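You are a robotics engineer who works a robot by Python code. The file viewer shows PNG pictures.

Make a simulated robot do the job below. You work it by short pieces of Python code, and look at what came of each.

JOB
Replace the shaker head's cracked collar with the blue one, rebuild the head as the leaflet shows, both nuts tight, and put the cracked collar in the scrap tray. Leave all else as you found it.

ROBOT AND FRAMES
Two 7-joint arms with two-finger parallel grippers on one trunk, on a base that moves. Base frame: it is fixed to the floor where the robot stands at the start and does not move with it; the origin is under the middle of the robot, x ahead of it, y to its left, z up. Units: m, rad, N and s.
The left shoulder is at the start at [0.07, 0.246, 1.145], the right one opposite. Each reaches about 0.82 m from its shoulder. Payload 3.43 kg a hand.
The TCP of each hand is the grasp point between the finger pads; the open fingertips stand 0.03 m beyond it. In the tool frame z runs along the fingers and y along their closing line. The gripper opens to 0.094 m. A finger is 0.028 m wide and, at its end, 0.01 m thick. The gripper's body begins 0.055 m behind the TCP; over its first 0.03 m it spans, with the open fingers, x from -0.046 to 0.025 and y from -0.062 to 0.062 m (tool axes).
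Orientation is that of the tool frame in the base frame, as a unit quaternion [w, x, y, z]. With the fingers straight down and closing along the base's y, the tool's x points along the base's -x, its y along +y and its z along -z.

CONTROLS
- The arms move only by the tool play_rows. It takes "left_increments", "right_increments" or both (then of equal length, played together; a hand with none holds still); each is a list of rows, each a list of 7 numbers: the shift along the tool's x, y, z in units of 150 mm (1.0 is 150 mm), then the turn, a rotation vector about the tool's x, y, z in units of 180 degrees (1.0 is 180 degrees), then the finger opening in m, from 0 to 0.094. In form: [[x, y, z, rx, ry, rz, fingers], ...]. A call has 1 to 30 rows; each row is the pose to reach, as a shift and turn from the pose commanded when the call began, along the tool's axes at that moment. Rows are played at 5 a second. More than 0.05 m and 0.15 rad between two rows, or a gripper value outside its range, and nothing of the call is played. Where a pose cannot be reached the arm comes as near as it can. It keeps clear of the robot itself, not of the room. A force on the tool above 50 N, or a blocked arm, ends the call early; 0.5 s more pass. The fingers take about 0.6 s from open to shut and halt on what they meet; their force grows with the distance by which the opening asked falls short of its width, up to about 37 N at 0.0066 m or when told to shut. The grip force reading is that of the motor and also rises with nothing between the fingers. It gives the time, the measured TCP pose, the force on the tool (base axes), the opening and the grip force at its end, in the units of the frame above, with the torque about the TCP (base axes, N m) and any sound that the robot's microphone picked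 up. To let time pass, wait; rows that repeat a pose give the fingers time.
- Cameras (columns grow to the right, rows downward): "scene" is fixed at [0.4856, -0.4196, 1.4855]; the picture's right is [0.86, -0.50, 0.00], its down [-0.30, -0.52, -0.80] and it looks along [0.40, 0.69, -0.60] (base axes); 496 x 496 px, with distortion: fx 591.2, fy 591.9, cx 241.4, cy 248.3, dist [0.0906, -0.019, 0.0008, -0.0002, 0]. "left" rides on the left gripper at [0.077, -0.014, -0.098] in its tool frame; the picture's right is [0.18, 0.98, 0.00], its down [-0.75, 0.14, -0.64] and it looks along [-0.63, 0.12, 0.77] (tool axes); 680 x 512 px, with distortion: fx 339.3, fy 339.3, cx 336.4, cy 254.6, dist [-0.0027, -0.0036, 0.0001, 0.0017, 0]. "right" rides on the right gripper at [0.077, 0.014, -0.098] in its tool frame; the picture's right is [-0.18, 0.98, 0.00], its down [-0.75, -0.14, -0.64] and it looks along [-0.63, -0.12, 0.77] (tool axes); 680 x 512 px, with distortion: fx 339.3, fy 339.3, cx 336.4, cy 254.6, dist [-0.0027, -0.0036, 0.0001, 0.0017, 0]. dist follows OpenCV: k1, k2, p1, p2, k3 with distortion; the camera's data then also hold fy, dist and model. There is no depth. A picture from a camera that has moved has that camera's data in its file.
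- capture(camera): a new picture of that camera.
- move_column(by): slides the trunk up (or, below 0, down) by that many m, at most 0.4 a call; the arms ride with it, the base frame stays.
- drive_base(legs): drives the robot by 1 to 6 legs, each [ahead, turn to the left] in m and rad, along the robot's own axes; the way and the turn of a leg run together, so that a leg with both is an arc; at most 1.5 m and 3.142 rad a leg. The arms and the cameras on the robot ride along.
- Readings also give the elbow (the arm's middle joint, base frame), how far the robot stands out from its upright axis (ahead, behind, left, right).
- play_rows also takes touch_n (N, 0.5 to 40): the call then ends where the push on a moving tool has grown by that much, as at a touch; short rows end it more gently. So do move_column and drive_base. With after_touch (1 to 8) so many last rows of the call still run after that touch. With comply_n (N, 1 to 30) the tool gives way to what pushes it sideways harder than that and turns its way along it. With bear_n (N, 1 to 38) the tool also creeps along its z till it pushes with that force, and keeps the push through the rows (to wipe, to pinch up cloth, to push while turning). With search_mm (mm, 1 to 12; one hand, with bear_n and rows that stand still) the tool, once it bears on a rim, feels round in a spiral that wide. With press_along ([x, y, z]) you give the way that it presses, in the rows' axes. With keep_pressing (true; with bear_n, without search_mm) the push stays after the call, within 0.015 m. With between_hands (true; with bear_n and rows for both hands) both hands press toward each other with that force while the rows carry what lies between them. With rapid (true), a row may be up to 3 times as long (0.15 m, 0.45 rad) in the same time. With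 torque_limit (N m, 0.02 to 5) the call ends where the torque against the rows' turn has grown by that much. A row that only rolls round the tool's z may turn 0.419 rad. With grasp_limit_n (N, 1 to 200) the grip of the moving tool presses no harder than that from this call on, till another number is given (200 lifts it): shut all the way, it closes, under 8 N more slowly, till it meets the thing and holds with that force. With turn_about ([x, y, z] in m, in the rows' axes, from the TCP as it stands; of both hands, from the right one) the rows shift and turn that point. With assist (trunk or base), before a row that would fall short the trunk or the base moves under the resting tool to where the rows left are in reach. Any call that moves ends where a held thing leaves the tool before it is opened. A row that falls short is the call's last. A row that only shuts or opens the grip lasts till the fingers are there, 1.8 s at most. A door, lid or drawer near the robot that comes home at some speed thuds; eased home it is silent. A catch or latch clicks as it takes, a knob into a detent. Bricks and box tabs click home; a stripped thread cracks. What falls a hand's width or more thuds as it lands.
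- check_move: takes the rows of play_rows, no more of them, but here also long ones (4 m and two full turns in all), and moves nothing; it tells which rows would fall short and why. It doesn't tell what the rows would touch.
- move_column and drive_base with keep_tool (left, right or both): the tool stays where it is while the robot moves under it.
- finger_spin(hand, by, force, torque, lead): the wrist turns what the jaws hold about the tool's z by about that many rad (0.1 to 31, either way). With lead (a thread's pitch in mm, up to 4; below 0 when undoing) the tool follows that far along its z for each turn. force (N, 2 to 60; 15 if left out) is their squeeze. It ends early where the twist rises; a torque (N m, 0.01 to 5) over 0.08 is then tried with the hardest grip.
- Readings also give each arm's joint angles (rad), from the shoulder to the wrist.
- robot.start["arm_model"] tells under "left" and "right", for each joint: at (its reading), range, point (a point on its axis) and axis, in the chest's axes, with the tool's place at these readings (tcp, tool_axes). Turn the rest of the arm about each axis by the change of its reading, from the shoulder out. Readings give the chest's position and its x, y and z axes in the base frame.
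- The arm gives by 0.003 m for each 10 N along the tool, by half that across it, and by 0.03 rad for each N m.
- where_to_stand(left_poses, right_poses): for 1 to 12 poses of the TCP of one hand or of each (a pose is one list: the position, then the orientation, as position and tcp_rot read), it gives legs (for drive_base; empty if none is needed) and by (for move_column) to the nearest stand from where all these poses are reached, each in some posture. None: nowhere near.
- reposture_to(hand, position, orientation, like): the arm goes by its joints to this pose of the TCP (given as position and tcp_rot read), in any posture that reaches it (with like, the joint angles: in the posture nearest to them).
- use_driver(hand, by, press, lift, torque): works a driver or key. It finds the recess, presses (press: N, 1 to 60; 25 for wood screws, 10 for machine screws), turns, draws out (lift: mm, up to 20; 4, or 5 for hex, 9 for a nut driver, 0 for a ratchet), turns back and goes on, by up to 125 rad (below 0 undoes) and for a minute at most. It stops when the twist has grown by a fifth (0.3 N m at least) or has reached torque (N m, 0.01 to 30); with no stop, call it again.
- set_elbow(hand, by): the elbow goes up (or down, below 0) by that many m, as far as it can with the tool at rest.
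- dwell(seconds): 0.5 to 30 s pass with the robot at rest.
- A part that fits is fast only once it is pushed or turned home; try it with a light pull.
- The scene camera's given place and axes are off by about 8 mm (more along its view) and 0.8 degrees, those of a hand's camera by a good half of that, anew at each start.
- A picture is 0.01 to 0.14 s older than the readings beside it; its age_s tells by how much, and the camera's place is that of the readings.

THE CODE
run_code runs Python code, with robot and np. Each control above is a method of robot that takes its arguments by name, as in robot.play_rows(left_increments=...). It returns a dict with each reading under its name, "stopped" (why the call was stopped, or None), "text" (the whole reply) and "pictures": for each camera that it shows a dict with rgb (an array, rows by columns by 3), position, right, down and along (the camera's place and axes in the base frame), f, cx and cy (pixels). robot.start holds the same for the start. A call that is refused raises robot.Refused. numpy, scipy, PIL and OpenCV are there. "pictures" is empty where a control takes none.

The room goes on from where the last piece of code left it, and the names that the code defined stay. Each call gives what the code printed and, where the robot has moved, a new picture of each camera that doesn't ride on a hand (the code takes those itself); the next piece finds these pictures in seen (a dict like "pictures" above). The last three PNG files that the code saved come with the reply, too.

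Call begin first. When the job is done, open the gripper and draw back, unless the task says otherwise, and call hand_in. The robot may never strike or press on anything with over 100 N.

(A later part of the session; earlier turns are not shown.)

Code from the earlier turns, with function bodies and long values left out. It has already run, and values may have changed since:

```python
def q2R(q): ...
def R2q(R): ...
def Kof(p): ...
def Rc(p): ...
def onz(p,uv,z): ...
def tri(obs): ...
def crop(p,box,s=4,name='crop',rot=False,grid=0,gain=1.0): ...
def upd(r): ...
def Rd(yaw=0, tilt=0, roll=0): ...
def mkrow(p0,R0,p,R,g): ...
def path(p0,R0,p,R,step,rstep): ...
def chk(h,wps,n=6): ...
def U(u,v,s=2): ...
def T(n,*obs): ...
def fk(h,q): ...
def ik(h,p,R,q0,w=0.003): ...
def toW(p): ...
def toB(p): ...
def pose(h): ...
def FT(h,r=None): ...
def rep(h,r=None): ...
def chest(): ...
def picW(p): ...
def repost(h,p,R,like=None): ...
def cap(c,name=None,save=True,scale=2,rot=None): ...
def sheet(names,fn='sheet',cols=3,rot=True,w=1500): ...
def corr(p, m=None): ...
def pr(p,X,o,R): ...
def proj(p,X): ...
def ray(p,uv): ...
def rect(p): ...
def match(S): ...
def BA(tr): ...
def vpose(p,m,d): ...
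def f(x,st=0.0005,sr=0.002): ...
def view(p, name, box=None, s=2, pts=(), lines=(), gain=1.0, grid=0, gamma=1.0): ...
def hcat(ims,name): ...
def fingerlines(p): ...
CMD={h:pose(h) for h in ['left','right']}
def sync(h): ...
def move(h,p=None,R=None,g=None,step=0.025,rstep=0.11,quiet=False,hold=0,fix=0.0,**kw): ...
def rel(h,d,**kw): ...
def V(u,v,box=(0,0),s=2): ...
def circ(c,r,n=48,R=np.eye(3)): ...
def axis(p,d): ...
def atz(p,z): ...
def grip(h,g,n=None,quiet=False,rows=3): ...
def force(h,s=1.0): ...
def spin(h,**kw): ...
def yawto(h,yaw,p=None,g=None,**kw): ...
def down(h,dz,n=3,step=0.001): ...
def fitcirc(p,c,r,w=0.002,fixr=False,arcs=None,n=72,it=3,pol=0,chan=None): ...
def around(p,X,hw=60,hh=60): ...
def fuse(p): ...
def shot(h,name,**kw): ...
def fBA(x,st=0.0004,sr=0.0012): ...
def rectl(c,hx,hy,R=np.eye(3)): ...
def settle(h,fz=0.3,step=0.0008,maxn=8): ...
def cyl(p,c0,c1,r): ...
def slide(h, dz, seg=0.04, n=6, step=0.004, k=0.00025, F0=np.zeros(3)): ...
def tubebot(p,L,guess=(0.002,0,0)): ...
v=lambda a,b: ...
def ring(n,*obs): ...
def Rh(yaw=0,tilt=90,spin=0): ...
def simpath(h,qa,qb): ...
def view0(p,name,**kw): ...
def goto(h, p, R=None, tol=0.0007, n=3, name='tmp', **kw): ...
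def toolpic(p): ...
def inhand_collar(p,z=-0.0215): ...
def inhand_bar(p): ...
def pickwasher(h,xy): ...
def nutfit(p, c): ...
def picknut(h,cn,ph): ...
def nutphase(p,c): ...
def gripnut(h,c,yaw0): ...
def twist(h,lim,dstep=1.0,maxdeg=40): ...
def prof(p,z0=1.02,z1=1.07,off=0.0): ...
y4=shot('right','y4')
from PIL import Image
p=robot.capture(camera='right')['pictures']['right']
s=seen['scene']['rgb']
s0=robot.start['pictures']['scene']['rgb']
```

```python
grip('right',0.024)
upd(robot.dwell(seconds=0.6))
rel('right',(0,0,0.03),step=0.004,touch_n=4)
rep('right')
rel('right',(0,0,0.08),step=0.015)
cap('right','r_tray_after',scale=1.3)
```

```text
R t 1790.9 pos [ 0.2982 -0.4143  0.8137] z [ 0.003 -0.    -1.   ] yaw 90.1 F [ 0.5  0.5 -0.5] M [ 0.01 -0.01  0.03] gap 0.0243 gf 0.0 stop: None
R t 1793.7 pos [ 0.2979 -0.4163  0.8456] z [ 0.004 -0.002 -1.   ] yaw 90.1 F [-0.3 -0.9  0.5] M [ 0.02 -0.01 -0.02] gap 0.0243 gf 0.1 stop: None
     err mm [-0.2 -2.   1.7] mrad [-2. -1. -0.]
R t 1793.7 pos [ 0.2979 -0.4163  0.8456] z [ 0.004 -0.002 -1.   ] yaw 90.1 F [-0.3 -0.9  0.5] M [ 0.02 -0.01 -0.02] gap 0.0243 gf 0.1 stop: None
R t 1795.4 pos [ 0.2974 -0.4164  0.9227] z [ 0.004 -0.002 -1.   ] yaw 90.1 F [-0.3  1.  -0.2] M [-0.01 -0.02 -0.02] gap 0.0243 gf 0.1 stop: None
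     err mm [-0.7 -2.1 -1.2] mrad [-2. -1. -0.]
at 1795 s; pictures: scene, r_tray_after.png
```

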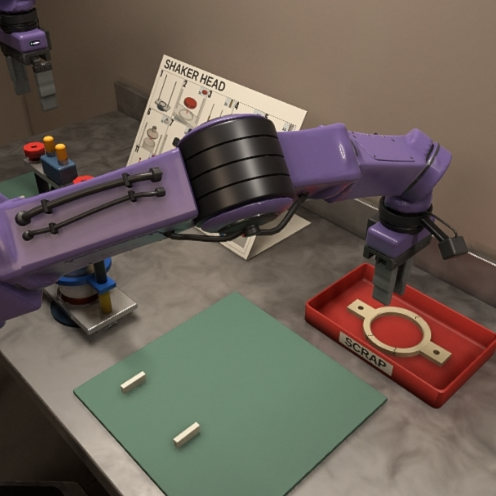

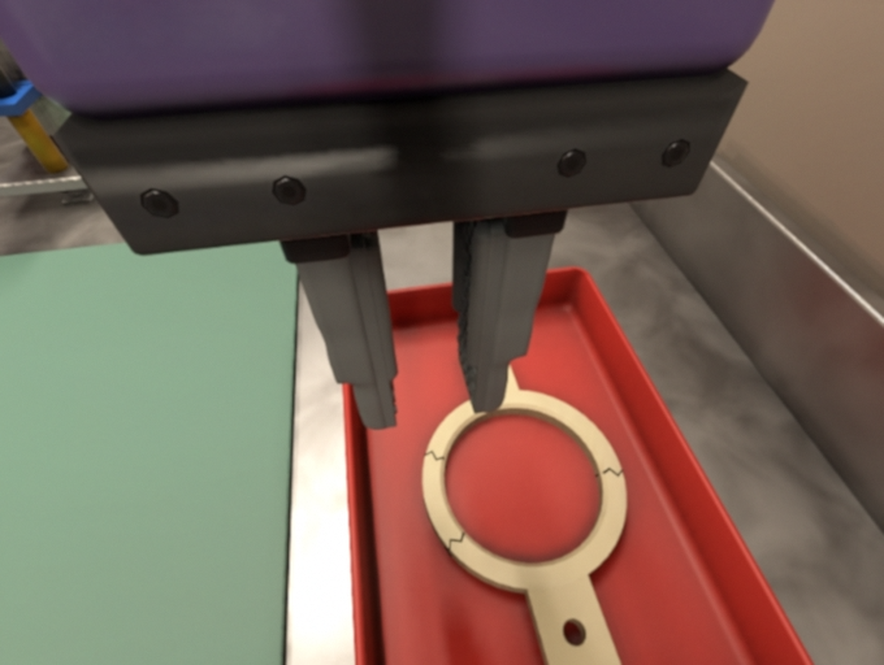

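```python
move('right',np.array([0.22,-0.42,0.97]),step=0.02)
grip('right',0.094)
r=upd(robot.move_column(by=0.10)); print(r['stopped']); sync('left'); sync('right')
rep('left');rep('right');print(chest())
print({k:v for k,v in r.items() if 'elbow' in k})
```

```text
R t 1797.1 pos [ 0.2226 -0.4223  0.9709] z [ 0.004 -0.002 -1.   ] yaw 90.1 F [-0.6 -0.3  0.2] M [-0.04 -0.    0.02] gap 0.0243 gf 0.0 stop: None
     err mm [ 2.6 -2.3  0.9] mrad [-2. -1. -0.]
R t 1798.2 pos [ 0.2221 -0.4226  0.9708] z [ 0.003 -0.    -1.   ] yaw 90.1 F [-0.7  0.5 -1.6] M [-0.01 -0.03  0.02] gap 0.094 gf 0.1 stop: None
None
L t 1799.9 pos [0.1252 0.302  1.157 ] z [ 0.002 -0.002 -1.   ] yaw -0.1 F [-0.5  0.1 -0.1] M [-0.01 -0.05 -0.01] gap 0.0941 gf 0.2 stop: None
R t 1799.9 pos [ 0.2218 -0.4216  1.069 ] z [ 0.003 -0.    -1.   ] yaw 90.1 F [-0.6  0.   0.1] M [ 0.01 -0.01 -0.02] gap 0.094 gf 0.1 stop: None
(array([-0.2981,  0.0015,  1.2192]), array([[ 1.    , -0.0011, -0.0001],
       [ 0.0011,  1.    ,  0.    ],
       [ 0.0001,  0.    ,  1.    ]]))
{'left_elbow': [0.3952, 0.8535, 1.346], 'right_elbow': [0.6529, -0.0785, 1.354]}
at 1800 s; pictures: scene
```

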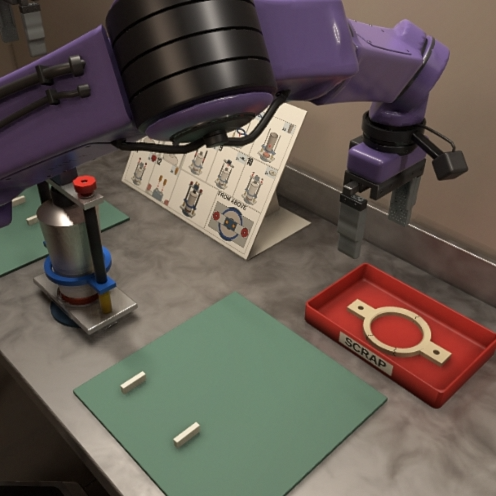

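```python
r=upd(robot.drive_base(legs=[[-0.25,0]])); print(r['stopped']); sync('left'); sync('right')
rep('left');rep('right');print(chest())
```

```text
None
L t 1802.2 pos [-0.1256  0.2992  1.1577] z [ 0.006 -0.003 -1.   ] yaw -0.5 F [ 0.1  0.3 -0.2] M [-0.04 -0.02  0.02] gap 0.0941 gf 0.0 stop: None
R t 1802.2 pos [-0.0336 -0.4241  1.0721] z [ 0.004  0.001 -1.   ] yaw 89.6 F [-0.6 -0.2 -0.3] M [-0.01  0.01 -0.01] gap 0.094 gf 0.0 stop: None
(array([-0.5506,  0.0027,  1.2186]), array([[ 1.    ,  0.0063, -0.0012],
       [-0.0063,  1.    , -0.    ],
       [ 0.0013,  0.    ,  1.    ]]))
at 1802 s; pictures: scene
```

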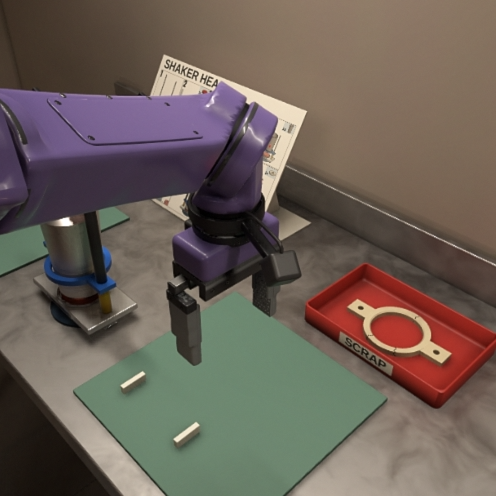

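```python
print(chk('right',[(np.array([-0.15,-0.42,1.03]),CMD['right'][1]),(np.array([-0.26,-0.40,0.98]),CMD['right'][1])]))
```

```text
every row is in reach
None
at 1802 s; pictures: scene
```

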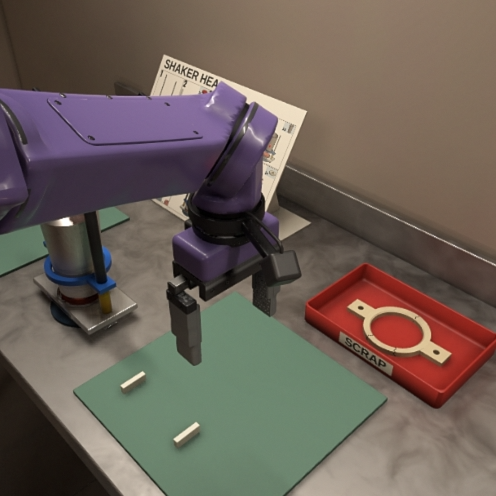

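```python
move('right',np.array([-0.15,-0.42,1.03]),step=0.02)
move('right',np.array([-0.26,-0.40,0.98]),step=0.02)
upd(robot.dwell(seconds=1.0))
s=robot.capture(camera='scene')['pictures']['scene']['rgb']
s0=robot.start['pictures']['scene']['rgb']
a=Image.fromarray(s0[120:350,0:160]).resize((640,920),Image.LANCZOS)
b=Image.fromarray(s[120:350,0:160]).resize((640,920),Image.LANCZOS)
hcat([a,b],'cmp')
```

```text
R t 1804.3 pos [-0.1492 -0.4225  1.0292] z [ 0.005  0.004 -1.   ] yaw 89.8 F [-0.2 -0.7 -0.1] M [0.01 0.01 0.  ] gap 0.094 gf 0.0 stop: None
     err mm [ 0.8 -2.5 -0.8] mrad [ 3. -0.  3.]
R t 1806.4 pos [-0.2598 -0.4011  0.9811] z [ 0.005  0.004 -1.   ] yaw 89.8 F [ 0.5 -0.4  0.1] M [-0.03  0.03  0.01] gap 0.094 gf 0.1 stop: None
     err mm [ 0.2 -1.1  1.1] mrad [ 3. -0.  3.]
at 1807 s; pictures: scene, cmp.png
```

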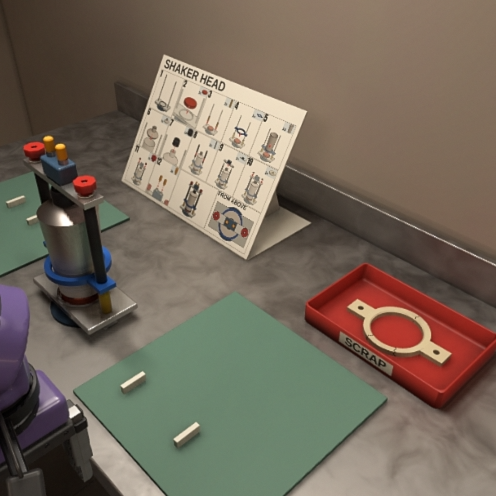

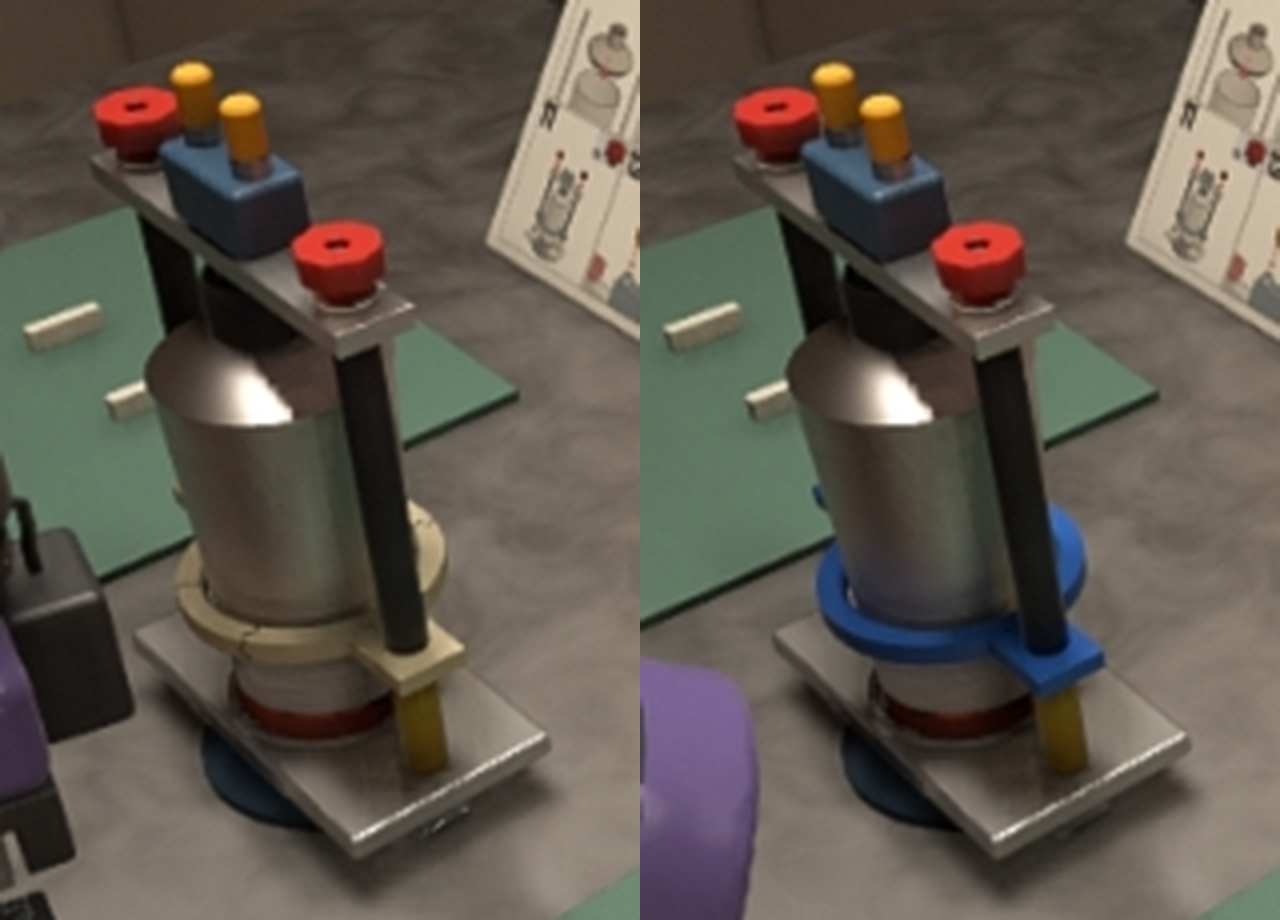

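Request:
hand_in()

```text
Handed in.
```

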